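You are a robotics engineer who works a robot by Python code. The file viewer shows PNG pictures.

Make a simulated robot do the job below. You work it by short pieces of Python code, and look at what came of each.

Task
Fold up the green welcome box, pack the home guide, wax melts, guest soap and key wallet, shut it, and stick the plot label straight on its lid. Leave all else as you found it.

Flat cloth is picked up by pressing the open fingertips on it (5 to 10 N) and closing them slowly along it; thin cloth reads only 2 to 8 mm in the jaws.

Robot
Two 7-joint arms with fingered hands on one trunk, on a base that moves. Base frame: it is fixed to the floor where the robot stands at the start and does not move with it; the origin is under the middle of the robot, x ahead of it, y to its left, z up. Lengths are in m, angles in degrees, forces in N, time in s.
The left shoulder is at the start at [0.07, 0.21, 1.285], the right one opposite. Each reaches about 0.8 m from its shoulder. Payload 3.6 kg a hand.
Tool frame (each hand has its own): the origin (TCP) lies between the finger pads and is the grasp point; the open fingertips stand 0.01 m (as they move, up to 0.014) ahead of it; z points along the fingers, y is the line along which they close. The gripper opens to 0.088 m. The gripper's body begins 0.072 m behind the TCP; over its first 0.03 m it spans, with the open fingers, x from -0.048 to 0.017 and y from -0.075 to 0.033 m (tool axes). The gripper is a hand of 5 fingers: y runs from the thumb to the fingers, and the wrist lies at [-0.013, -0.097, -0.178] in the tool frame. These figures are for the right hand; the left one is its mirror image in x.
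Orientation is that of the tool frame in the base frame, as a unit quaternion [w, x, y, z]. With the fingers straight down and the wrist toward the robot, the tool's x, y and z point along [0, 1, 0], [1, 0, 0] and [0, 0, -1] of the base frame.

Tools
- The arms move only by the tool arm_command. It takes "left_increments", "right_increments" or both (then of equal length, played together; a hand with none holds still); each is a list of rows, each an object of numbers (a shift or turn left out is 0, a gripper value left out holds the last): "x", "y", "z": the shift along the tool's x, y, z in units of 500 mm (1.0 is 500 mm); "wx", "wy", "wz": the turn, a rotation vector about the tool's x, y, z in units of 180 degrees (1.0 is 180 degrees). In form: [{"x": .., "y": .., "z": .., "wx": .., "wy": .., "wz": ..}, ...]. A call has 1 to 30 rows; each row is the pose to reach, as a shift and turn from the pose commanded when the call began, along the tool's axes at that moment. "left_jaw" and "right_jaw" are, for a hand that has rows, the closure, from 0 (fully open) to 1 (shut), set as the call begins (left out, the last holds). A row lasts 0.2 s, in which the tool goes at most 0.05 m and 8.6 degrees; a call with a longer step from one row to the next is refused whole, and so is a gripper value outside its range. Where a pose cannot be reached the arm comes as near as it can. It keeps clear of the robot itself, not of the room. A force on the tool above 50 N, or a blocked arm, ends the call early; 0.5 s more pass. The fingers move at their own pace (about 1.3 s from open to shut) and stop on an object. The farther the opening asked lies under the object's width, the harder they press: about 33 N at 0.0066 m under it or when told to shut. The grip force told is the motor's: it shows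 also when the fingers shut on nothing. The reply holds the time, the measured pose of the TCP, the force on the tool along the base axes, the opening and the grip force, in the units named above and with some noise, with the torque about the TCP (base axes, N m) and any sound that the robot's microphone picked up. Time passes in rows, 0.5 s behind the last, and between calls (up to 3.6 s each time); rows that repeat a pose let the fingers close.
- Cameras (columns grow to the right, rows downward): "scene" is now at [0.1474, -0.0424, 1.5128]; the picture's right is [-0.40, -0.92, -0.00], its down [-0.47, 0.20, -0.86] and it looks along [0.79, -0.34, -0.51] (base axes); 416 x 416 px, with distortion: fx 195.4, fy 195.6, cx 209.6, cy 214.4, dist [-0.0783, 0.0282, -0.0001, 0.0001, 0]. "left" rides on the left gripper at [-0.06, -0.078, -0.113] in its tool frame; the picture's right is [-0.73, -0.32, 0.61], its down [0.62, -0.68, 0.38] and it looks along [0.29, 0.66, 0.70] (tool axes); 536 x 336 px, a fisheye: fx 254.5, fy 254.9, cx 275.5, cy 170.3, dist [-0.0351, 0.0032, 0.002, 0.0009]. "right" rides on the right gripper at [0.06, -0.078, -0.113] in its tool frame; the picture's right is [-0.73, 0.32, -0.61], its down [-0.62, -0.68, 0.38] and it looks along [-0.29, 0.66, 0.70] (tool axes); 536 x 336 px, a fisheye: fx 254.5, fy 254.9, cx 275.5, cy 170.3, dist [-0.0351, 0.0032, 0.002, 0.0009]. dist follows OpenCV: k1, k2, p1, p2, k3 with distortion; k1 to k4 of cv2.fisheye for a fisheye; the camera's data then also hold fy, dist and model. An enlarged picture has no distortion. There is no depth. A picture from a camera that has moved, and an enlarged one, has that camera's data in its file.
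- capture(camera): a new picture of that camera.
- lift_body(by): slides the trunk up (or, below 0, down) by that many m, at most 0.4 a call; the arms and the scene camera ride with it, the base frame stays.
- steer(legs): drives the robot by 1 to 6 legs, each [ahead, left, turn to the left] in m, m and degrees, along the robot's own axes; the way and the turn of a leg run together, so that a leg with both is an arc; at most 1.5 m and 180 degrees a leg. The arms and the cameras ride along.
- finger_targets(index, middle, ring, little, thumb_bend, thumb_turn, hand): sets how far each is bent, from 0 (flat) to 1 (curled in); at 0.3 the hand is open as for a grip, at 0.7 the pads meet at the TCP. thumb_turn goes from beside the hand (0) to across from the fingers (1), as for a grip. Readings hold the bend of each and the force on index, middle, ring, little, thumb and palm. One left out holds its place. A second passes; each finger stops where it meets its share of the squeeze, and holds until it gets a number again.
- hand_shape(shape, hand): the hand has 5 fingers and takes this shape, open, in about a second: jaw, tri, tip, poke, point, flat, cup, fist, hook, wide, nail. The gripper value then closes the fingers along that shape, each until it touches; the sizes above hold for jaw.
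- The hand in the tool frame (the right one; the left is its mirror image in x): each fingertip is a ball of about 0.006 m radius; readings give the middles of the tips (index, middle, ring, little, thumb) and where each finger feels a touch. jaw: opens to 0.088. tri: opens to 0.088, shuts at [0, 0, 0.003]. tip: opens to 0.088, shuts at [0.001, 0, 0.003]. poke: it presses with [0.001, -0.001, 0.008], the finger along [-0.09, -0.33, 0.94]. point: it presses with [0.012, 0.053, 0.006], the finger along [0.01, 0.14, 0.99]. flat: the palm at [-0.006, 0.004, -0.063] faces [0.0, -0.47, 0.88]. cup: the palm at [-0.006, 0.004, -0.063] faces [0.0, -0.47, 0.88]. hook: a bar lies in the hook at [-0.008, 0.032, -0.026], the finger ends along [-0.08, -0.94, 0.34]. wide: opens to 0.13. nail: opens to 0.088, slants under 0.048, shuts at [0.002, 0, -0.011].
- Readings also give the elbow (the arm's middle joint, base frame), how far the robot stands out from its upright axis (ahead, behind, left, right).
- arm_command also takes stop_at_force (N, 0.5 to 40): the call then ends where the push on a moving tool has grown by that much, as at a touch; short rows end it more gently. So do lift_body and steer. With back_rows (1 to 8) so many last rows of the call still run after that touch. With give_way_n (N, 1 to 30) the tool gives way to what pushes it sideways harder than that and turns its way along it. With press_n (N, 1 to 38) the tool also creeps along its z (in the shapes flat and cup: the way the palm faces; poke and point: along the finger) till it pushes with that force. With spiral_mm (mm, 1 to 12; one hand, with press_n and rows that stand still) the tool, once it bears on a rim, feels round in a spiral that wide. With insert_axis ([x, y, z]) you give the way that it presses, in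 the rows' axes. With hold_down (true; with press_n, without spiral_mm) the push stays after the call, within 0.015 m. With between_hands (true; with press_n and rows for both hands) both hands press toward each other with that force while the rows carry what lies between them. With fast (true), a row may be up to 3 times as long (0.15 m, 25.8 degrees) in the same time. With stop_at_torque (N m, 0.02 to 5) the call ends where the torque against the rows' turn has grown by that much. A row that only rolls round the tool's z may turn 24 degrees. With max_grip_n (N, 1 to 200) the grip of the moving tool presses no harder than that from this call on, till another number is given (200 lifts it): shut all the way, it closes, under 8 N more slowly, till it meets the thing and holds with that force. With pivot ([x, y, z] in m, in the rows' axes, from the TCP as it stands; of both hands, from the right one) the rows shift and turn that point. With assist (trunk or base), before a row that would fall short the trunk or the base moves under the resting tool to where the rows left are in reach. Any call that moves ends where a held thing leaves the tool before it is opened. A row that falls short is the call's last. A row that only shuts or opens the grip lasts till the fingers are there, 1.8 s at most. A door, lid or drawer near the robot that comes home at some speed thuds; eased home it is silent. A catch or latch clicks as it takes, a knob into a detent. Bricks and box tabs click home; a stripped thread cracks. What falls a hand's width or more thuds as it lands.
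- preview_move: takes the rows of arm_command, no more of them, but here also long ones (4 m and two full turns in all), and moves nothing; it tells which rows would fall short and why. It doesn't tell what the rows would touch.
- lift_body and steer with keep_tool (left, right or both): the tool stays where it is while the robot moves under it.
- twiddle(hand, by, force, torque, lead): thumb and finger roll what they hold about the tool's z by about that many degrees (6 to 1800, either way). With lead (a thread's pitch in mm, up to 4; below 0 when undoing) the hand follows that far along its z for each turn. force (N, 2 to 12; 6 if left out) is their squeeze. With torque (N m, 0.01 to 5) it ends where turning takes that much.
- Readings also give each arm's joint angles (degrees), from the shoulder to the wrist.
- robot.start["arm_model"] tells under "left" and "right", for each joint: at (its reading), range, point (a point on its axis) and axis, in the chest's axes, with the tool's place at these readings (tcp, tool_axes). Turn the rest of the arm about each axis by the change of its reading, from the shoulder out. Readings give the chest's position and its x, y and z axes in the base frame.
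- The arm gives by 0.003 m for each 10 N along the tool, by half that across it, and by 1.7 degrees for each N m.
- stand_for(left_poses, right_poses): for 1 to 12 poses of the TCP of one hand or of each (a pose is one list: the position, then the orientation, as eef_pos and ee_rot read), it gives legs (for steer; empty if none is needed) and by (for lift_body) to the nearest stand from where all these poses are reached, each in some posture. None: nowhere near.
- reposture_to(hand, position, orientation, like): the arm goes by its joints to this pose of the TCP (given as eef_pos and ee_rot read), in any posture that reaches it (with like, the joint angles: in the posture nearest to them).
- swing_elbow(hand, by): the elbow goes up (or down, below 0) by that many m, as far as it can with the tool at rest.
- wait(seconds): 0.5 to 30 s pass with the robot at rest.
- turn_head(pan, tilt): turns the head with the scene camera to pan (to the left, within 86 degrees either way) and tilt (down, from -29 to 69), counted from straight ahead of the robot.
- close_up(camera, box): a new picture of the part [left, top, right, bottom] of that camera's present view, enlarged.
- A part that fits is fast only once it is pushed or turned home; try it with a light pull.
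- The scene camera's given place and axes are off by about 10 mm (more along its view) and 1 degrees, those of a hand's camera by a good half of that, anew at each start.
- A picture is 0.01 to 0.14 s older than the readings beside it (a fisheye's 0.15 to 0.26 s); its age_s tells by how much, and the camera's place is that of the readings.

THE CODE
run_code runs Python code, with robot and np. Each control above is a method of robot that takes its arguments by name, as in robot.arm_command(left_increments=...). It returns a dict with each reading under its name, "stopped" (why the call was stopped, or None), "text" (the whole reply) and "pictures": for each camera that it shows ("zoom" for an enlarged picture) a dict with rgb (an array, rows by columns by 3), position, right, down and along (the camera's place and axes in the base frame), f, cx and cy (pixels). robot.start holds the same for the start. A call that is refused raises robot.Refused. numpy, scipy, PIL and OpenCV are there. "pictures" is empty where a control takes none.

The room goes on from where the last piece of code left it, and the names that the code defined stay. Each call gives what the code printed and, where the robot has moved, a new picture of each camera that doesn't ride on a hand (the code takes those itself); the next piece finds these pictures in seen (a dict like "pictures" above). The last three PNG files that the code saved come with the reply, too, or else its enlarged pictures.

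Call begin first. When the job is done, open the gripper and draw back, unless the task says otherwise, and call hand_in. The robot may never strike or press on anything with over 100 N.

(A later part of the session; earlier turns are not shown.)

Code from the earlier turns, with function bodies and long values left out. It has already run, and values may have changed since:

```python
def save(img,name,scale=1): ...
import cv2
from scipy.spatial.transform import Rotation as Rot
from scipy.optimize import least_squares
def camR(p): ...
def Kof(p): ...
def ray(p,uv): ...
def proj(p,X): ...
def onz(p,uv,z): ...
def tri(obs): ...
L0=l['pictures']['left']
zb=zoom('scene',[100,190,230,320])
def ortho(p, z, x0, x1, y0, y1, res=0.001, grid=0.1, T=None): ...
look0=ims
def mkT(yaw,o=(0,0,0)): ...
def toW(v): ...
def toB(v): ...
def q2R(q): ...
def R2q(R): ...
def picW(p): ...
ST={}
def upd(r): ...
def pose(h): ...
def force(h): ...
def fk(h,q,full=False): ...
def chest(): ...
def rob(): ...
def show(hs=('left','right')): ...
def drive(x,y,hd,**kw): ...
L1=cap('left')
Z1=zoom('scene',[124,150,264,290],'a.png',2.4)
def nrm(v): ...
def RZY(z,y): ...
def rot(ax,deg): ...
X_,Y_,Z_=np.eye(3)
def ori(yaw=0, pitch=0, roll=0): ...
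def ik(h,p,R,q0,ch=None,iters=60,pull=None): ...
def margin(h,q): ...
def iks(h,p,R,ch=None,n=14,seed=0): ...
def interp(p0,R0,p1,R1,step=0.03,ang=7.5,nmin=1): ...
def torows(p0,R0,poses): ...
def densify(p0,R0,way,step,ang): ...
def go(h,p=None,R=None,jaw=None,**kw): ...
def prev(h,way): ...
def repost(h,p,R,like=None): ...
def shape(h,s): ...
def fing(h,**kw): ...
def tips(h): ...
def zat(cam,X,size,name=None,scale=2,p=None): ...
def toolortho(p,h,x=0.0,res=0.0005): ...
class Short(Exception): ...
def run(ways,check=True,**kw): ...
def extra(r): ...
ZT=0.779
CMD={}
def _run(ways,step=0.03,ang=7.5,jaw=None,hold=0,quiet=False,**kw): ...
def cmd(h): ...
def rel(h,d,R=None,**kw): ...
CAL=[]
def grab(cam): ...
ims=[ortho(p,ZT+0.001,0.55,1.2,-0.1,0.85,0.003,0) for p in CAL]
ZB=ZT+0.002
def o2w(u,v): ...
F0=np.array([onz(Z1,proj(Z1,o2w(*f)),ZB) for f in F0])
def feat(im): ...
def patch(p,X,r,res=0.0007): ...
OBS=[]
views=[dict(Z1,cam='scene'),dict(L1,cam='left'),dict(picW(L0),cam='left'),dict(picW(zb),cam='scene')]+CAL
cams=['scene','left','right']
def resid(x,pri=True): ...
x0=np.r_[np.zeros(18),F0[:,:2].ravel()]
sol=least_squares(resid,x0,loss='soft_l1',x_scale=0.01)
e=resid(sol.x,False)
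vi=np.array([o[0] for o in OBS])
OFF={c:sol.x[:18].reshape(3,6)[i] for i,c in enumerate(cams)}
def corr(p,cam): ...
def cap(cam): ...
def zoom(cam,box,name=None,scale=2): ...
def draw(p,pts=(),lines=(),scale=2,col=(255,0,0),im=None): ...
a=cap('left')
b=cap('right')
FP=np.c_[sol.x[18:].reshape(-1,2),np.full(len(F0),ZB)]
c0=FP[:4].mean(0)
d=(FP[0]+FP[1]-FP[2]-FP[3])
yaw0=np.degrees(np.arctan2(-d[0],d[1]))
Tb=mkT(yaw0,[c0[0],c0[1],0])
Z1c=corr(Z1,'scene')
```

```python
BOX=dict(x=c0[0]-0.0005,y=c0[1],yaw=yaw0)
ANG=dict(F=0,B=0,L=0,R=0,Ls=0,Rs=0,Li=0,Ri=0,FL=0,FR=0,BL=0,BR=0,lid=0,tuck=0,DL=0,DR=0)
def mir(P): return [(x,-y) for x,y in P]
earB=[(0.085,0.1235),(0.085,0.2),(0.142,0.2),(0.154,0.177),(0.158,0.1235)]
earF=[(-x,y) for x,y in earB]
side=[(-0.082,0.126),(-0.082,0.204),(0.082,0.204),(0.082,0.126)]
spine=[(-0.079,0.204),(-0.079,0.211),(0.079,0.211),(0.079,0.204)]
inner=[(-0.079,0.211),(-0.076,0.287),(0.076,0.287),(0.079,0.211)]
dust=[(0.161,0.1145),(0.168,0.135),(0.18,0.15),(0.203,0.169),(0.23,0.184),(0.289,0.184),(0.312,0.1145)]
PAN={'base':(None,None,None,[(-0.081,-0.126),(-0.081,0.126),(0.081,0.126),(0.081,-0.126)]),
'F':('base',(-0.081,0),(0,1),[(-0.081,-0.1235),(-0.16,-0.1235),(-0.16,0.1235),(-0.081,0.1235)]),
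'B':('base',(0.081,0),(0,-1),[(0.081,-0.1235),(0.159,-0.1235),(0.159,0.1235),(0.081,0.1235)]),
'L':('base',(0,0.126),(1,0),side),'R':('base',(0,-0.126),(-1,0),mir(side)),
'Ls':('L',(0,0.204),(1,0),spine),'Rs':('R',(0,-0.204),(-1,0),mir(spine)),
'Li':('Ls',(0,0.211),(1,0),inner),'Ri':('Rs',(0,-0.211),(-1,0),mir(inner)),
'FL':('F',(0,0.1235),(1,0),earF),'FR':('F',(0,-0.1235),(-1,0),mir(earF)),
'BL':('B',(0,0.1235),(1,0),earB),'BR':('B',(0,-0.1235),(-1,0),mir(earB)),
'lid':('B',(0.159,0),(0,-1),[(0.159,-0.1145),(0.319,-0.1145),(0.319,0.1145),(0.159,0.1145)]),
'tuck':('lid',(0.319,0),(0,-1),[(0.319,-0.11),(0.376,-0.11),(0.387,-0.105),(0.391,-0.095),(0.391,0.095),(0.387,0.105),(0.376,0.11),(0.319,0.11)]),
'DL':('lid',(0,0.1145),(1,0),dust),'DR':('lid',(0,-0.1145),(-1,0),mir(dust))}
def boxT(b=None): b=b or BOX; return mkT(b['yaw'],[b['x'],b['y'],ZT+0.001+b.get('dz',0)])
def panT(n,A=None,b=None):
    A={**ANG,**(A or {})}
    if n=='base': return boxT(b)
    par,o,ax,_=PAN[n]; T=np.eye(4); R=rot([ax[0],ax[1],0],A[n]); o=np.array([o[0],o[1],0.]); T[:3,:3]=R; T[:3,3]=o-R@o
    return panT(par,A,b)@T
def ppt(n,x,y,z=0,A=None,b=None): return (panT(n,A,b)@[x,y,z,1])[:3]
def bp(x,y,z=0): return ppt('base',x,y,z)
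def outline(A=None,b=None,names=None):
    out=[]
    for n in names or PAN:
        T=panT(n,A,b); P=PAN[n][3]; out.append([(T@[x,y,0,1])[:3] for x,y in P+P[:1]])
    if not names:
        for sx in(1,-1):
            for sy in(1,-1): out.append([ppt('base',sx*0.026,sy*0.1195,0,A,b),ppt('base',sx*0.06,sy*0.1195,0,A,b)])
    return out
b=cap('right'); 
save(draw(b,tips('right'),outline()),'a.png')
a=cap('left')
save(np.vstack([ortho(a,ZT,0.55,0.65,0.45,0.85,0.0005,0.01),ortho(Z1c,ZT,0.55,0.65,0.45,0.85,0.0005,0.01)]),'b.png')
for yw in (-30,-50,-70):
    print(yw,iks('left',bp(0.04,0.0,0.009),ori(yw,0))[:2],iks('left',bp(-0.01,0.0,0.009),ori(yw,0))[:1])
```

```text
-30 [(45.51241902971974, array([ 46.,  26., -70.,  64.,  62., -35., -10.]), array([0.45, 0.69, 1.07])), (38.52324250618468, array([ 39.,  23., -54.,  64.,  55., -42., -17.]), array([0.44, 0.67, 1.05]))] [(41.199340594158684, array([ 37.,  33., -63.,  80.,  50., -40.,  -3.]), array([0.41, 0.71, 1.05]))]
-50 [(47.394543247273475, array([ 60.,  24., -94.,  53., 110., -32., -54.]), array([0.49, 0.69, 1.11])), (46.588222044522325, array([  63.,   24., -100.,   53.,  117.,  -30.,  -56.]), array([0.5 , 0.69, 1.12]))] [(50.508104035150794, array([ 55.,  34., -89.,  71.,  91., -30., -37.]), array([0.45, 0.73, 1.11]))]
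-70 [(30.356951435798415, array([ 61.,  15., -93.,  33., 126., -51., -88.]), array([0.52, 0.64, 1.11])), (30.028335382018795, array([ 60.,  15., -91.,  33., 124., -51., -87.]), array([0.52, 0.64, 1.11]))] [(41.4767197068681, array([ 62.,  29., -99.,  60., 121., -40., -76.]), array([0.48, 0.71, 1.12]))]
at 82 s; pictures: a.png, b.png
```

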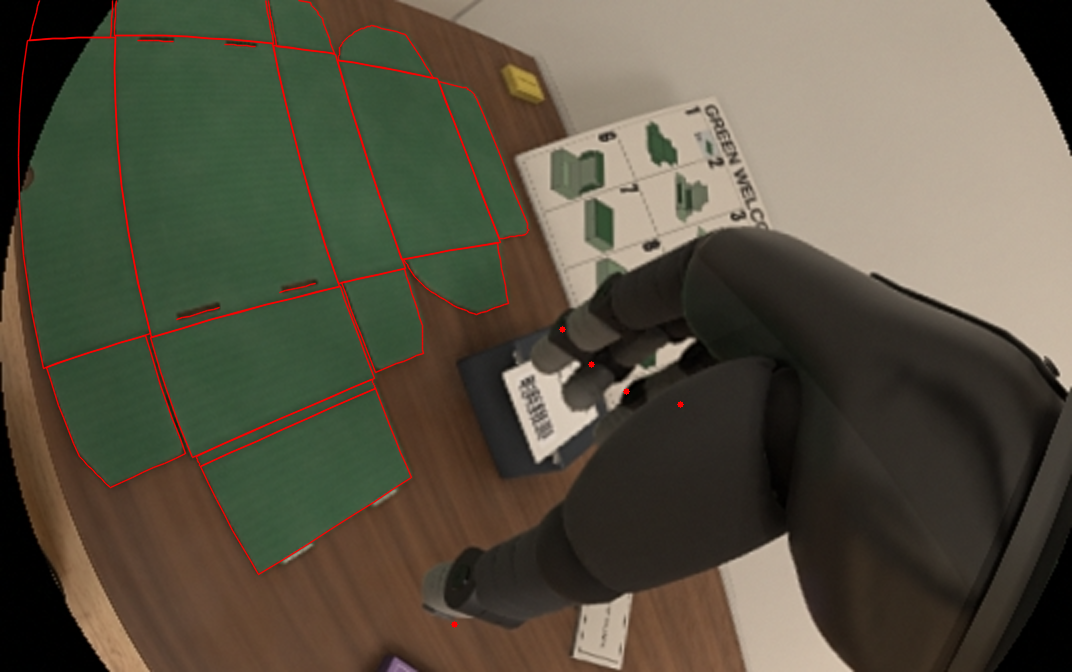

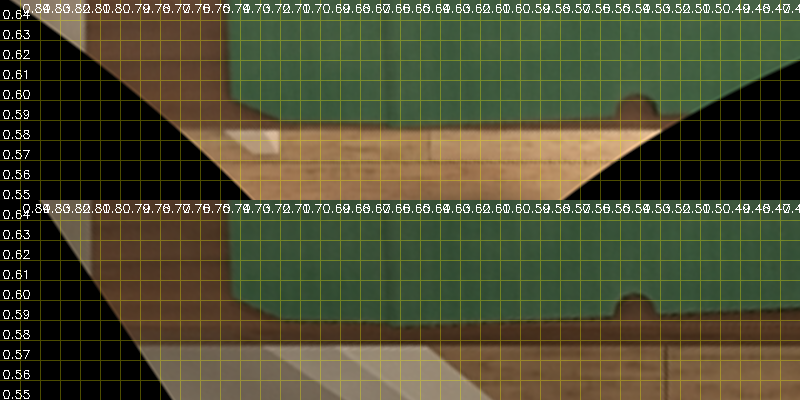

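```python
go('right',[0.68,0.22,0.96],ori(30,10),quiet=True)
Rh=ori(-60,0)@rot(X_,1.0)
ph=bp(0.035,0.0,0.05)
go('left',ph+[0,0,0.05],Rh); go('left',ph-[0,0,0.025],Rh,step=0.012)
r=go('left',ph-[0,0,0.06],None,step=0.003,stop_at_force=3)
print(tips('left'),ST.get('left_touch'))
r=rel('left',[0,0,0],press_n=7,hold=4,hold_down=True)
print(tips('left'),ST.get('left_touch'))
p0,R0_=pose('left')
r=go('left',p0+[-0.058,0,0],rot(Z_,-2.8)@R0_,step=0.005,press_n=7,hold_down=True)
upd(robot.turn_head(pan=15,tilt=58))
s=zat('scene',bp(0.03,0),190)
save(draw(s,[],outline(b=dict(BOX,x=BOX['x']-0.058,yaw=0)),2.4),'a.png')
```

```text
left at [0.7867 0.5415 0.8814] err [ 0.4 -0.2  1.4] ang 0.2 F [-0.1  1.2  0.1] gap 0.0881 q [74, 32, -100, 69, 113, -40, -52] ff [0.0, 0.0, 0.1, 0.0, 0.1, 0.1] 
left at [0.7876 0.5404 0.8053] err [ 1.3 -1.3  0.3] ang 0.2 F [ 0.3 -0.9 -0.2] gap 0.0881 q [62, 24, -94, 52, 115, -40, -65] ff [0.0, 0.1, 0.0, 0.0, 0.0, 0.0] 
  > ["stopped in row 8 (left hand): the force on the tool changed by as much as was asked; the commanded pose now lies on the row's line, as far along as the tool got"]
left at [0.7878 0.5411 0.7946] err [ 1.5 -0.6 24.6] ang 0.2 F [-0.3 -0.4  1.2] gap 0.0881 q [62, 23, -95, 49, 118, -39, -68] ff [0.1, 0.7, 0.1, 0.0, 0.0, 0.0] STOP
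[[0.8084 0.4945 0.7915]
 [0.8209 0.5024 0.7906]
 [0.8331 0.5097 0.7935]
 [0.8432 0.5177 0.8098]
 [0.7631 0.5851 0.7954]] [None, [0.0075, 0.0533, 0.0094], None, None, None]
left at [0.7884 0.5422 0.7942] err [ 0.6  1.  -0.4] ang 0.7 F [ 0.3 -0.1  7.5] gap 0.0881 q [61, 23, -94, 49, 119, -39, -70] ff [0.0, 8.0, 0.1, 0.1, 0.0, 0.0] 
[[0.8089 0.4955 0.7917]
 [0.822  0.5024 0.7905]
 [0.8336 0.5107 0.7938]
 [0.8437 0.5188 0.81  ]
 [0.7636 0.5861 0.7944]] [None, [0.0077, 0.053, 0.0096], None, None, None]
left at [0.7296 0.5437 0.7917] err [-0.8  1.5 -2.5] ang 0.1 F [2.4 0.5 6.4] gap 0.0881 q [61, 34, -99, 69, 112, -33, -61] ff [0.0, 6.7, 0.1, 0.1, 0.0, 0.1]
at 96 s; pictures: scene, a.png
```

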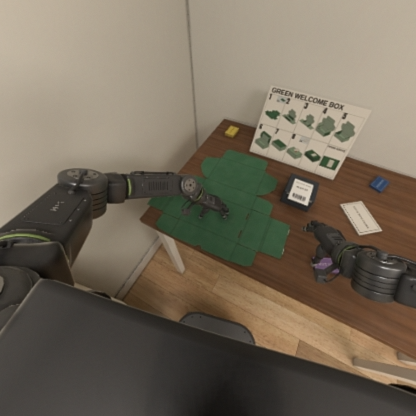

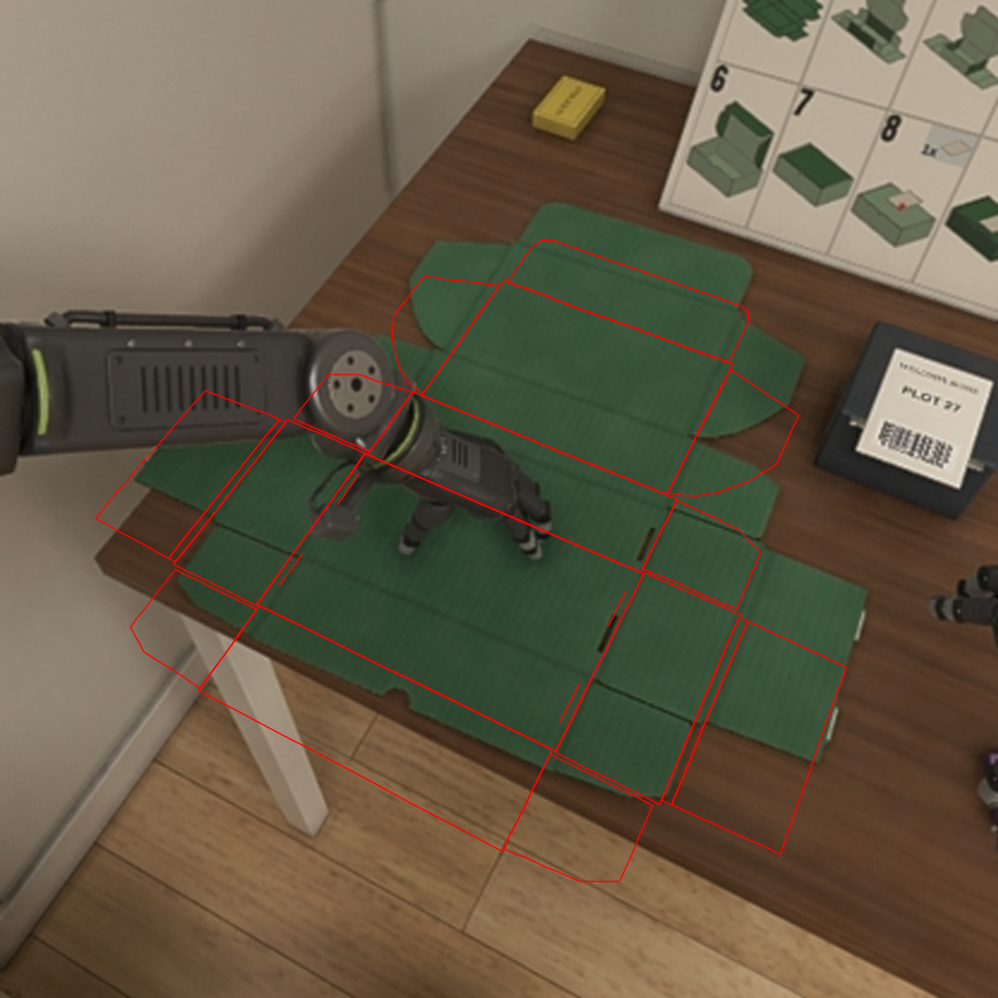

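```python
print(tips('left'),ST.get('left_touch'),ST['left_bend'])
rel('left',[0,0,0.03],step=0.012,quiet=True)
shape('left','flat'); upd(robot.wait(seconds=0.5))
print(ST['left_fingertips'],ST['left_bend'])
def tipto(h,X,R,i=1,off=None):
    t=np.array(ST[h+'_fingertips'][i]) if off is None else np.array(off)
    return np.array(X,float)-R@t
Rh=ori(-35,3)
go('left',tipto('left',bp(0.055,0.0,0.03),Rh),Rh,step=0.015)
r=rel('left',[0,0,-0.04],step=0.003,stop_at_force=2)
r=rel('left',[0,0,0],press_n=5,hold=4,hold_down=True,insert_axis=[0,0,1]) if False else rel('left',[0,0,-0.002],step=0.002)
print(tips('left'),ST.get('left_touch'),ST['left_bend'])
```

```text
[[0.7473 0.4963 0.7891]
 [0.7602 0.5029 0.7885]
 [0.7727 0.5103 0.7913]
 [0.7831 0.5179 0.8076]
 [0.7064 0.5889 0.7917]] [None, [0.0069, 0.0532, 0.0094], None, None, None] [0.3, 0.3, 0.3, 0.3, 0.29, 0.97]
[[-0.0103, 0.0782, -0.0173], [0.0086, 0.0893, -0.016], [0.0268, 0.0813, -0.0206], [0.0446, 0.0609, -0.0271], [-0.0343, 0.048, -0.0391]] [0.02, 0.0, 0.01, 0.05, 0.32, 0.01]
left at [0.7299 0.5863 0.788 ] err [ 0.8 -0.  -1.3] ang 0.3 F [ 0.8 -0.1  0. ] gap 0.0 q [68, 40, -116, 78, 83, -8, -6] ff [0.1, 0.0, 0.0, 0.1, 0.1, 0.1] 
  > ["stopped in row 10 (left hand): the force on the tool changed by as much as was asked; the commanded pose now lies on the row's line, as far along as the tool got"]
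left at [0.7299 0.5842 0.766 ] err [ 0.9 -2.1 16.7] ang 0.4 F [ 0.3 -0.   0.5] gap 0.0 q [62, 39, -110, 74, 90, -9, -17] ff [0.7, 0.9, 0.0, 0.1, 0.0, 0.0] STOP
left at [0.7302 0.5854 0.7668] err [0.3 1.2 2.8] ang 0.6 F [0.3 1.7 3.2] gap 0.0 q [62, 39, -109, 74, 92, -9, -19] ff [0.1, 3.2, 0.1, 0.0, 0.1, 0.0] 
[[0.7877 0.5328 0.7897]
 [0.808  0.5419 0.7884]
 [0.8109 0.5613 0.7927]
 [0.8063 0.5879 0.8021]
 [0.747  0.5319 0.8098]] [None, [0.0091, 0.0893, -0.0121], None, None, None] [0.01, 0.0, 0.01, 0.01, 0.7, 0.0]
at 104 s; pictures: scene
```

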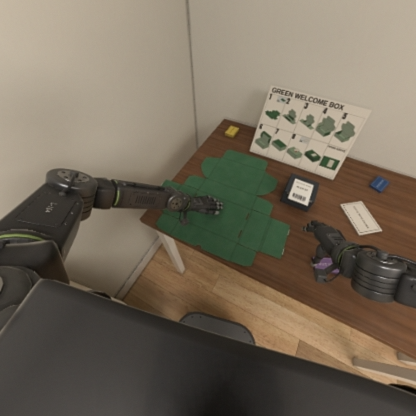

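```python
r=rel('left',[0,0,-0.001],step=0.002)
r=rel('left',[-0.025,0,0],step=0.004)
print(tips('left'),ST.get('left_touch'),ST['left_bend'])
s=zat('scene',bp(0.03,0),190)
save(draw(s,[],outline(b=dict(BOX,x=BOX['x']-0.025)),2.4),'a.png')
```

```text
left at [0.7277 0.5864 0.7631] err [-2.2  2.2  0.1] ang 0.3 F [-0.3  0.5  1. ] gap 0.0 q [62, 39, -109, 73, 92, -9, -19] ff [1.5, 0.1, 0.4, 0.0, 0.0, 0.1] 
left at [0.7052 0.5847 0.7636] err [ 2.5 -1.7  0.5] ang 0.5 F [ 2.9 -0.3  3.3] gap 0.0 q [58, 43, -106, 79, 71, -10, -2] ff [0.1, 2.4, 0.0, 0.0, 0.0, 0.0] 
[[0.7655 0.53   0.79  ]
 [0.7833 0.5411 0.7867]
 [0.7864 0.5605 0.7894]
 [0.7812 0.5873 0.799 ]
 [0.7221 0.5312 0.8066]] [None, [0.0089, 0.089, -0.0128], None, None, None] [0.0, 0.0, 0.0, 0.01, 0.7, 0.0]
at 107 s; pictures: scene, a.png
```

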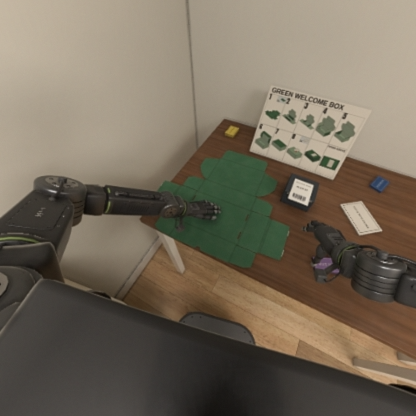

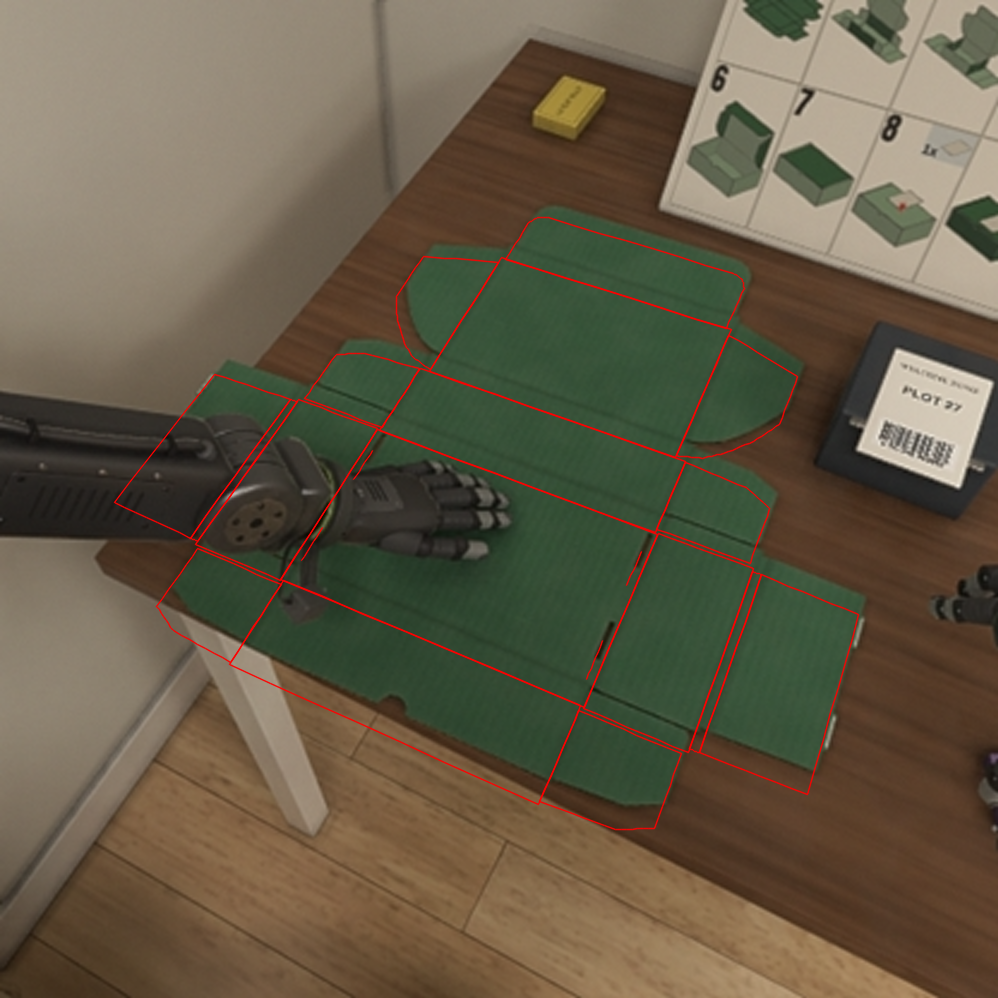

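```python
def greenness(rgb):
    g=np.log(rgb.astype(np.float32)+8); return g[...,1]-0.5*(g[...,0]+g[...,2])
def edgefit(pics,free,A=None,names=None,rng=(14,8,4),verbose=True,prior=None):
    # fit box pose / hinge angles to picture edges along the model's outlines
    A={**ANG,**(A or {})}; b=dict(BOX)
    def unpack(x):
        A2=dict(A);b2=dict(b)
        for k,v in zip(free,x):
            if k in('x','y','dz'): b2[k]=v/1000
            elif k=='yaw': b2[k]=v
            else: A2[k]=v
        return A2,b2
    x=np.array([b.get(k,0)*1000 if k in('x','y','dz') else b[k] if k=='yaw' else A[k] for k in free],float); x00=x.copy()
    S=[]
    for n in names or PAN:
        P=np.array(PAN[n][3]); cen=P.mean(0)
        for a_,c_ in zip(P,np.roll(P,-1,0)):
            L=np.linalg.norm(c_-a_); k=max(1,int(L/0.012)); t=(c_-a_)/L
            for s in (np.arange(k)+0.5)/k: S.append((n,a_+(c_-a_)*s,t,cen))
    ns=[s[0] for s in S]; Q=np.array([[*s[1],0,1] for s in S]); Qt=np.array([[*(s[1]+0.003*s[2]),0,1] for s in S]); Qc=np.array([[*s[3],0,1] for s in S])
    def W(x,Q):
        A2,b2=unpack(x); T={n:panT(n,A2,b2) for n in set(ns)}; return np.einsum('nij,nj->ni',np.array([T[n] for n in ns]),Q)[:,:3]
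    G=[cv2.GaussianBlur(greenness(p['rgb']),(0,0),0.7) for p in pics]
    for R_ in rng:
        M=[]
        for p,g in zip(pics,G):
            u=proj(p,W(x,Q)); t=proj(p,W(x,Qt))-u; t/=np.linalg.norm(t,axis=1,keepdims=True)+1e-9; n=np.c_[t[:,1],-t[:,0]]
            n*=np.sign(((u-proj(p,W(x,Qc)))*n).sum(1))[:,None]
            ds=np.arange(-R_-2,R_+2.01,0.5); U=(u[:,None]+n[:,None]*ds[None,:,None]).astype(np.float32)
            pr=cv2.remap(g,U[...,0],U[...,1],cv2.INTER_LINEAR,borderValue=float('nan'))
            br=cv2.remap(p['rgb'][...,0].astype(np.float32)-p['rgb'][...,2],U[...,0],U[...,1],cv2.INTER_LINEAR)
            d=np.nan_to_num(pr[:,:-8]-pr[:,8:]); d=d*(pr[:,:-8]>0.2)*(pr[:,8:]<0.1)*(br[:,8:]>12)
            gr=np.nan_to_num(pr[:,3:-5]-pr[:,5:-3])*(d>0.15); j=gr.argmax(1); ok=gr.max(1)>0.04
            M.append((p,ok,u+n*ds[4:-4][j][:,None],n))
        def f(x):
            X=W(x,Q); return np.r_[np.concatenate([((proj(p,X)-t)*n).sum(1)[ok] for p,ok,t,n in M]),(x-x00)*0.03]
        so=least_squares(f,x,loss='cauchy',f_scale=max(1,R_/4),diff_step=None); x=so.x
    A2,b2=unpack(x)
    if verbose: print('fit',dict(zip(free,x.round(1).tolist())),'n',sum(m[1].sum() for m in M),'med',np.median(np.abs(so.fun)).round(2))
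    BOX.update(b2); ANG.update(A2)
BOX['x']-=0.006
edgefit([s],['x','y','yaw'])
r=rel('left',[0,0,0],press_n=9,hold=4,hold_down=True)
r=rel('left',[-0.03,0,0],step=0.004,press_n=9,hold_down=True)
print(tips('left'),ST.get('left_touch'),ST['left_bend'])
s=zat('scene',bp(0.03,0),190); BOX['x']-=0.028
edgefit([s],['x','y','yaw'])
save(draw(s,[],outline(),2.4),'a.png')
```

```text
fit {'x': 745.1, 'y': 539.8, 'yaw': 2.6} n 159 med 0.49
left at [0.7038 0.5851 0.7612] err [ 1.  -1.3 -1.9] ang 1.0 F [-0.1  0.   7.4] gap 0.0 q [58, 43, -106, 79, 72, -9, -3] ff [0.1, 7.2, 0.3, 0.1, 0.0, 0.0] 
left at [0.6757 0.5856 0.7643] err [1.9 0.4 3.1] ang 0.3 F [3.4 0.7 7.3] gap 0.0 q [51, 48, -97, 86, 57, -13, 6] ff [0.0, 7.1, 0.0, 0.1, 0.1, 0.1] 
[[0.7351 0.5321 0.7925]
 [0.7532 0.5428 0.7874]
 [0.7574 0.5618 0.79  ]
 [0.7515 0.5887 0.8   ]
 [0.6925 0.5324 0.8077]] [None, [0.0088, 0.0876, -0.0113], None, None, None] [0.0, 0.0, 0.01, 0.01, 0.7, 0.0]
fit {'x': 739.5, 'y': 540.3, 'yaw': 2.5} n 160 med 0.48
at 110 s; pictures: scene, a.png
```

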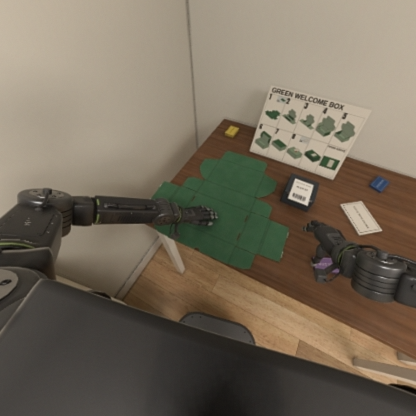

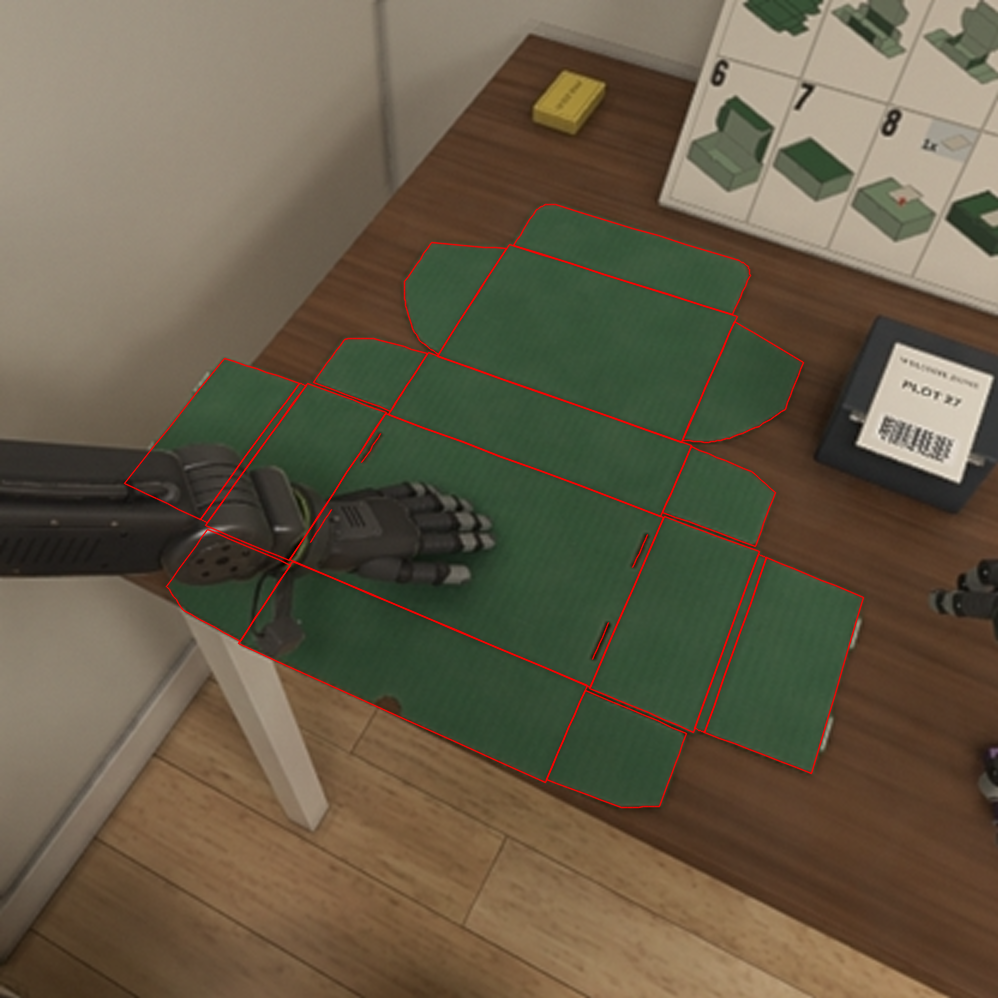

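```python
rel('left',[0,0,0.06],step=0.015,quiet=True)
fing('left',index=0.1,middle=1,ring=1,little=1,thumb_bend=0.8,thumb_turn=0.2); upd(robot.wait(seconds=1))
print(ST['left_fingertips'],ST['left_bend'])
def chest_at(x,y,hd,z): return np.array([x,y,z]),rot(Z_,hd)
tipL=np.array(ST['left_fingertips'][0])
for st in [(0.25,0.31,12,1.247),(0.25,0.31,12,1.15),(0.2,0.31,12,1.12),(0.25,0.31,22,1.15)]:
    ch=chest_at(*st); print(st)
    for yw,pt,rl in [(0,20,0),(0,35,0),(-25,25,0),(-25,35,0)]:
        R=ori(yw,pt,rl); o=iks('left',np.array([0.578,0.64,0.772])-R@tipL,R,ch,n=6); print('  L',yw,pt,rl,o[:1])
    for yw in (45,70):
        o=iks('right',bp(0.03,-0.02,0.012),ori(yw,0),ch,n=6); print('  R',yw,o[:1])
P,R=pose('left'); z=zat('scene',P+R@[0,0.03,-0.04],70,'a.png')
```

```text
[[-0.0075, 0.0718, -0.0113], [0.0078, -0.0178, -0.026], [0.019, -0.0201, -0.034], [0.0304, -0.018, -0.0309], [-0.0584, 0.0171, -0.032]] [0.09, 0.88, 0.89, 0.86, 0.89, 0.33]
(0.25, 0.31, 12, 1.247)
  L 0 20 0 [(38.28627539663951, array([-21.,  58., -41., 106., -62., -28., 111.]), array([0.18, 0.77, 1.07]))]
  L 0 35 0 [(34.010789171410636, array([-32.,  32., -13.,  91.,  32.,  19.,  -7.]), array([0.13, 0.66, 1.01]))]
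  L -25 25 0 [(54.80071699398286, array([ -7.,  64., -51.,  89.,  35.,  23.,   9.]), array([0.22, 0.79, 1.09]))]
  L -25 35 0 [(46.32648788777317, array([-16.,  50., -32.,  78.,   6.,  35.,  27.]), array([0.19, 0.74, 1.04]))]
  R 45 [(18.682720561152188, array([  74.,   -4., -126.,   57.,   49.,  -27.,   69.]), array([0.63, 0.22, 1.15]))]
  R 70 [(22.661297856099864, array([ 49.,  -0., -70.,  49.,  57., -41., -16.]), array([0.59, 0.2 , 1.06]))]
(0.25, 0.31, 12, 1.15)
  L 0 20 0 [(17.30538829640716, array([-24.,  76., -39., 127., -47., -38., 105.]), array([0.2 , 0.81, 1.06]))]
  L 0 35 0 [(22.245006860297607, array([-44.,  26.,   5., 115., -60.,   4.,  81.]), array([0.08, 0.63, 0.93]))]
  L -25 25 0 [(33.35536012792622, array([-28.,  77., -28., 111.,  51.,  16.,  -1.]), array([0.2 , 0.82, 1.07]))]
  L -25 35 0 [(41.39210233562132, array([-16.,  74., -43., 103.,  48.,  31.,   0.]), array([0.2 , 0.81, 1.04]))]
  R 45 [(25.845539197764854, array([  85.,    3., -119.,   75.,   54.,  -37.,   66.]), array([0.66, 0.19, 1.11]))]
  R 70 [(19.51858274929085, array([ 47.,   2., -53.,  68.,  44., -61., -11.]), array([0.59, 0.18, 0.95]))]
(0.2, 0.31, 12, 1.12)
  L 0 20 0 [(15.790392308476498, array([-31.,  15.,  13., 128.,  35., -44., -18.]), array([0.08, 0.59, 0.85]))]
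  L 0 35 0 [(25.49118662923577, array([-36.,  24.,   5., 119.,  46., -12., -24.]), array([0.06, 0.62, 0.88]))]
  L -25 25 0 [(32.341662888726745, array([ -8.,  79., -40., 112.,  54.,   9.,   2.]), array([0.17, 0.82, 1.04]))]
  L -25 35 0 [(39.311969462687046, array([  2.,  76., -54., 105.,  53.,  25.,   0.]), array([0.18, 0.82, 1.02]))]
  R 45 [(23.91626752104206, array([  88.,    1., -120.,   64.,   72.,  -33.,   50.]), array([0.61, 0.2 , 1.1 ]))]
  R 70 [(25.140181627428728, array([  85.,    2., -116.,   55.,  109.,  -30.,  -11.]), array([0.61, 0.2 , 1.08]))]
(0.25, 0.31, 22, 1.15)
  L 0 20 0 [(20.22090454817055, array([ 15.,  71., -72., 124., -35., -35.,  94.]), array([0.17, 0.81, 1.03]))]
  L 0 35 0 [(30.953812350537774, array([-31.,  34., -10., 113.,  33.,  -3., -10.]), array([0.07, 0.65, 0.91]))]
  L -25 25 0 [(36.57411360360538, array([ 25.,  73., -76., 107.,  45.,  11.,   7.]), array([0.18, 0.82, 1.05]))]
  L -25 35 0 [(44.367656603705655, array([ 21.,  69., -75., 100.,  43.,  26.,   6.]), array([0.18, 0.81, 1.03]))]
  R 45 [(28.144126489100657, array([  86.,   17., -119.,   86.,   46.,  -41.,   76.]), array([0.69, 0.19, 1.12]))]
  R 70 [(18.013774387259353, array([ 43.,  15., -50.,  81.,  43., -63.,  -4.]), array([0.62, 0.17, 0.94]))]
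at 114 s; pictures: scene, a.png
```

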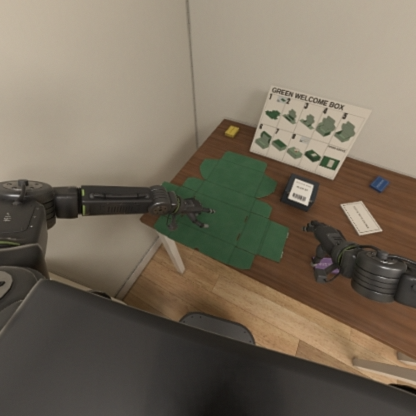

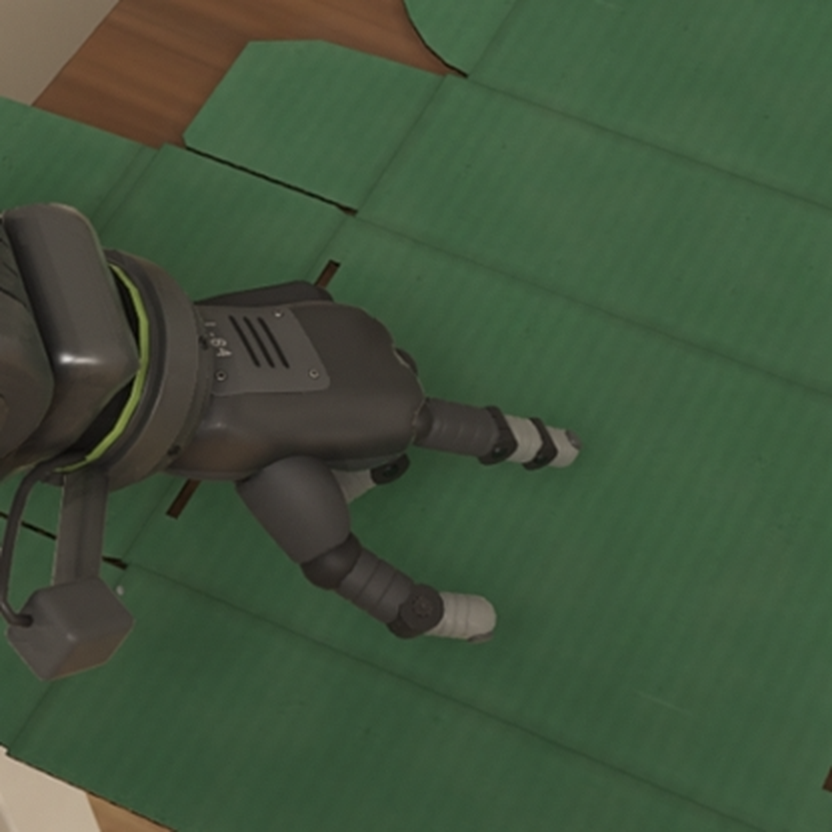

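```python
def stick(h,b=0.1):
    shape(h,'poke'); fing(h,index=b); upd(robot.wait(seconds=0.5)); return np.array(ST[h+'_fingertips'][0])
def tipgo(h,X,R=None,i=0,**kw):
    R=cmd(h)[1] if R is None else R
    return go(h,tipto(h,X,R,i),R,**kw)
tipL=stick('left'); print(ST['left_fingertips'])
R1=ori(-15,33)
run({'left':[(tipto('left',[0.60,0.65,0.90],ori(-20,20),0),ori(-20,20)),(tipto('left',[0.55,0.64,0.83],R1,0),R1),(tipto('left',[0.555,0.64,0.768],R1,0),R1)]},step=0.025)
Rh=ori(55,0)@rot(X_,-1.0)
ph=bp(0.035,-0.02,0.012)
run({'right':[(ph+[0,0,0.10],Rh),(ph+[0,0,0.02],Rh)]})
r=go('right',ph-[0,0,0.02],None,step=0.003,stop_at_force=3)
r=rel('right',[0,0,0],press_n=8,hold=4,hold_down=True)
print(tips('right'),ST.get('right_touch'))
r=rel('left',[0.035,0,0],step=0.003,stop_at_force=1.5)
print(tips('left')[0],ST.get('left_touch'))
a=cap('left'); save(draw(a,tips('left')[:1],outline()),'a.png')
```

```text
[[-0.0065, 0.0594, -0.0014], [0.0074, -0.0024, -0.0395], [0.0208, -0.006, -0.0459], [0.0313, -0.0073, -0.0518], [-0.0055, -0.0019, -0.0335]]
left at [0.5058 0.6593 0.7351] err [-3.5  0.3  0.6] ang 1.4 F [ 0.3 -0.4 -0.5] gap 0.0621 q [-32, 34, -5, 88, -29, 26, 48] ff [0.1, 0.0, 0.0, 0.1, 0.0, 0.0] 
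right at [0.774  0.5251 0.8122] err [-1.4  3.3  0.2] ang 0.4 F [0.  0.  0.9] gap 0.0832 q [71, 1, -117, 57, 56, -24, 44] ff [0.1, 0.1, 0.0, 0.0, 0.0, 0.0] 
  > ["stopped in row 9 (right hand): the force on the tool changed by as much as was asked; the commanded pose now lies on the row's line, as far along as the tool got"]
right at [0.7732 0.5234 0.7916] err [-2.2  1.5 19.6] ang 0.3 F [-1.1 -0.1  1.7] gap 0.0832 q [68, 0, -117, 53, 56, -22, 42] ff [0.1, 0.6, 0.1, 0.1, 0.0, 0.0] STOP
right at [0.7763 0.5226 0.7902] err [ 3.1 -0.8 -1.4] ang 0.6 F [-0.9 -1.9  7.5] gap 0.0823 q [67, -1, -117, 52, 56, -21, 42] ff [0.0, 7.0, 0.1, 0.0, 1.1, 0.0] 
[[0.8001 0.5651 0.7899]
 [0.8122 0.5581 0.7882]
 [0.8238 0.5503 0.7913]
 [0.8329 0.5409 0.8083]
 [0.7472 0.481  0.7888]] [None, [-0.0082, 0.0517, 0.0092], None, None, [-0.0002, -0.0511, 0.0069]]
  > ["stopped in row 8 (left hand): the force on the tool changed by as much as was asked; the commanded pose now lies on the row's line, as far along as the tool got"]
left at [0.5215 0.6599 0.7336] err [-22.8   0.9  -0.9] ang 1.4 F [-0.   0.4 -0.6] gap 0.0669 q [-29, 33, -6, 87, -32, 25, 51] ff [0.0, 0.0, 0.0, 0.0, 0.0, 0.0] STOP
[0.5745 0.6385 0.7883] [None, [0.0088, 0.0876, -0.0113], None, None, None]
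at 130 s; pictures: scene, a.png
```

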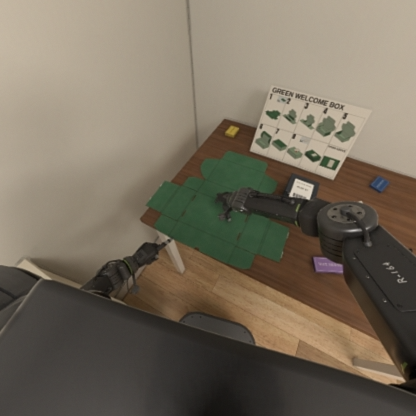

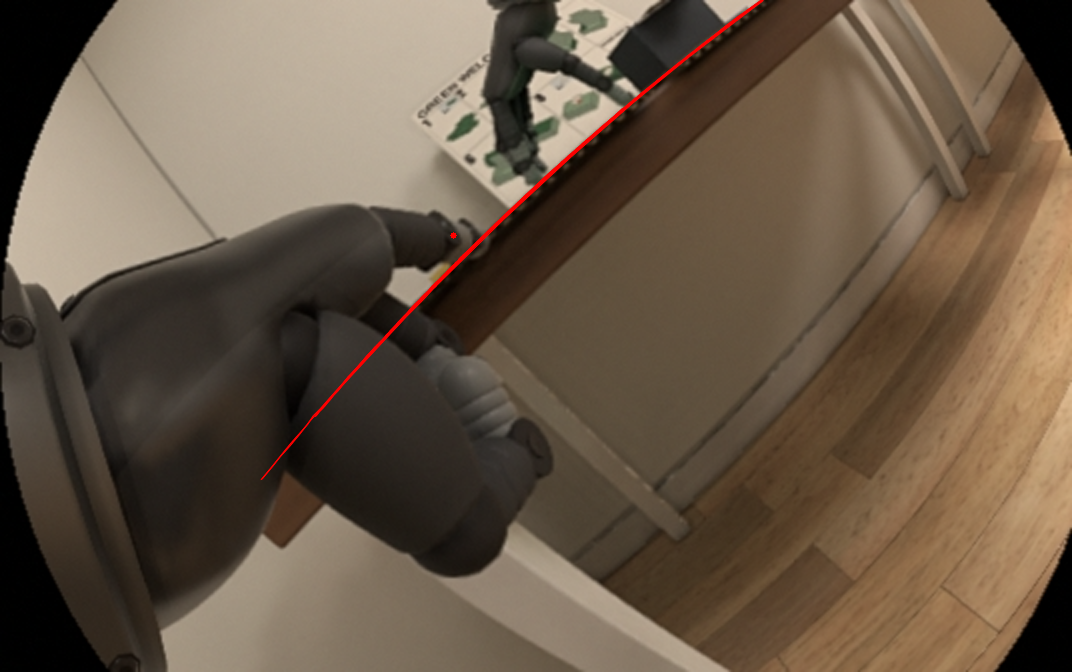

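```python
def upd(r):
    if 'clock' in r and 'left_eef_pos' in r:
        ST.pop('left_touch',None); ST.pop('right_touch',None)
    for k,v in r.items():
        if k not in('pictures','text'): ST[k]=v
    ST['text']=r['text']
    return r
def settle(h):
    for i in range(8):
        a=np.array(ST[h+'_fingertips']); upd(robot.wait(seconds=0.5))
        if np.abs(np.array(ST[h+'_fingertips'])-a).max()<0.0005: break
def stick(h,b=0.1):
    shape(h,'poke'); settle(h); fing(h,index=b); settle(h); return np.array(ST[h+'_fingertips'][0])
rel('left',[-0.02,0,0],step=0.01,quiet=True); settle('left'); print(ST['left_fingertips'][0],ST['left_bend'])
tipgo('left',[0.558,0.64,0.768],step=0.01)
r=rel('left',[0.035,0,0],step=0.003,stop_at_force=1.5)
print(tips('left')[0],ST.get('left_touch'), force('right'))
a=zat('left',tips('left')[0],120); save(draw(a,tips('left')[:1],[],1.5),'a.png')
```

```text
> ['the left forearm leant on something, up to 15 N']
[-0.0087, 0.0718, -0.0115] [0.1, 0.93, 0.95, 0.96, 1.0, 1.0]
  > ['the left forearm leant on something, up to 49 N', 'hardest press of base, trunk or arm so far: 46 N', 'stops so far: 1', 'stopped in row 2 (left hand): the arm was blocked (forearm on something outside); the commanded pose is now the measured one']
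left at [0.5099 0.6615 0.7458] err [ 2.4 -1.8 25.4] ang 0.5 F [ 0.5  0.7 -0.1] gap 0.063 q [-33, 34, -4, 90, -31, 24, 50] ff [0.1, 0.0, 0.0, 0.0, 0.1, 0.0] STOP
  > ['hardest press of base, trunk or arm so far: 46 N', 'stops so far: 1']
left at [0.545  0.662  0.7467] err [0.1 0.5 0.9] ang 0.1 F [ 0.2 -0.6 -0.1] gap 0.063 q [-26, 35, -9, 88, -31, 22, 53] ff [0.0, 0.0, 0.0, 0.1, 0.1, 0.0] 
[0.5954 0.6383 0.7943] None [ 0.0722 -2.0603  5.9   ]
at 137 s; hardest press of base, trunk or arm so far: 46 N; pictures: scene, a.png
```

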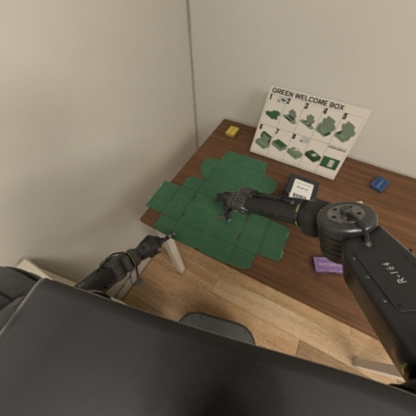

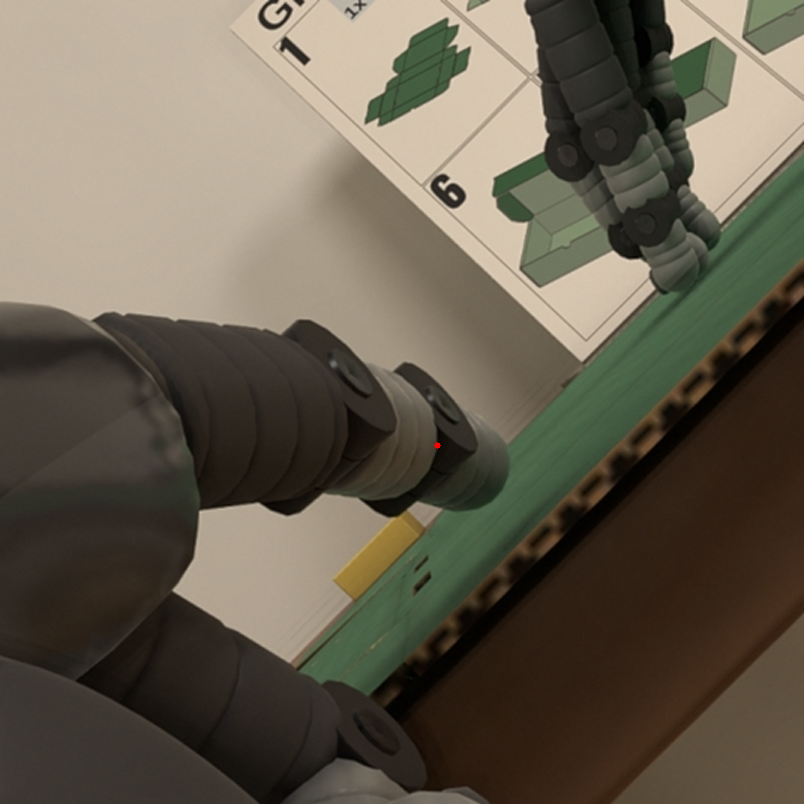

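```python
print('elbow',toW(ST['left_elbow']))
c,C=chest(); print('wrist',c+C@fk('left',ST['left_joint angles'],True)[2][5])
rel('left',[0,0,0.07],step=0.012)
upd(robot.turn_head(pan=50,tilt=60))
s=cap('scene'); 
CAB=[[(-0.6,0.62,0.82),(0.26,0.62,0.82),(0.26,1.03,0.82)],[(0.26,0.62,0.82),(0.26,0.62,0)]]
o=corr(picW(look0[1]),'scene'); o2=corr(picW(look0[0]),'scene')
save(np.hstack([draw(s,[],CAB,1.6),draw(o2,[],CAB,1.6)]),'a.png')
```

```text
elbow [0.1467 0.6822 1.0214]
wrist [0.3774 0.721  0.8461]
  > ['hardest press of base, trunk or arm so far: 46 N', 'stops so far: 1']
left at [0.5422 0.6612 0.8165] err [-2.8 -0.9 -0.2] ang 0.2 F [-0.8  0.2  0.1] gap 0.063 q [-35, 45, -6, 106, -28, 11, 58] ff [0.1, 0.0, 0.1, 0.0, 0.0, 0.1]
at 141 s; hardest press of base, trunk or arm so far: 46 N; pictures: scene, a.png
```

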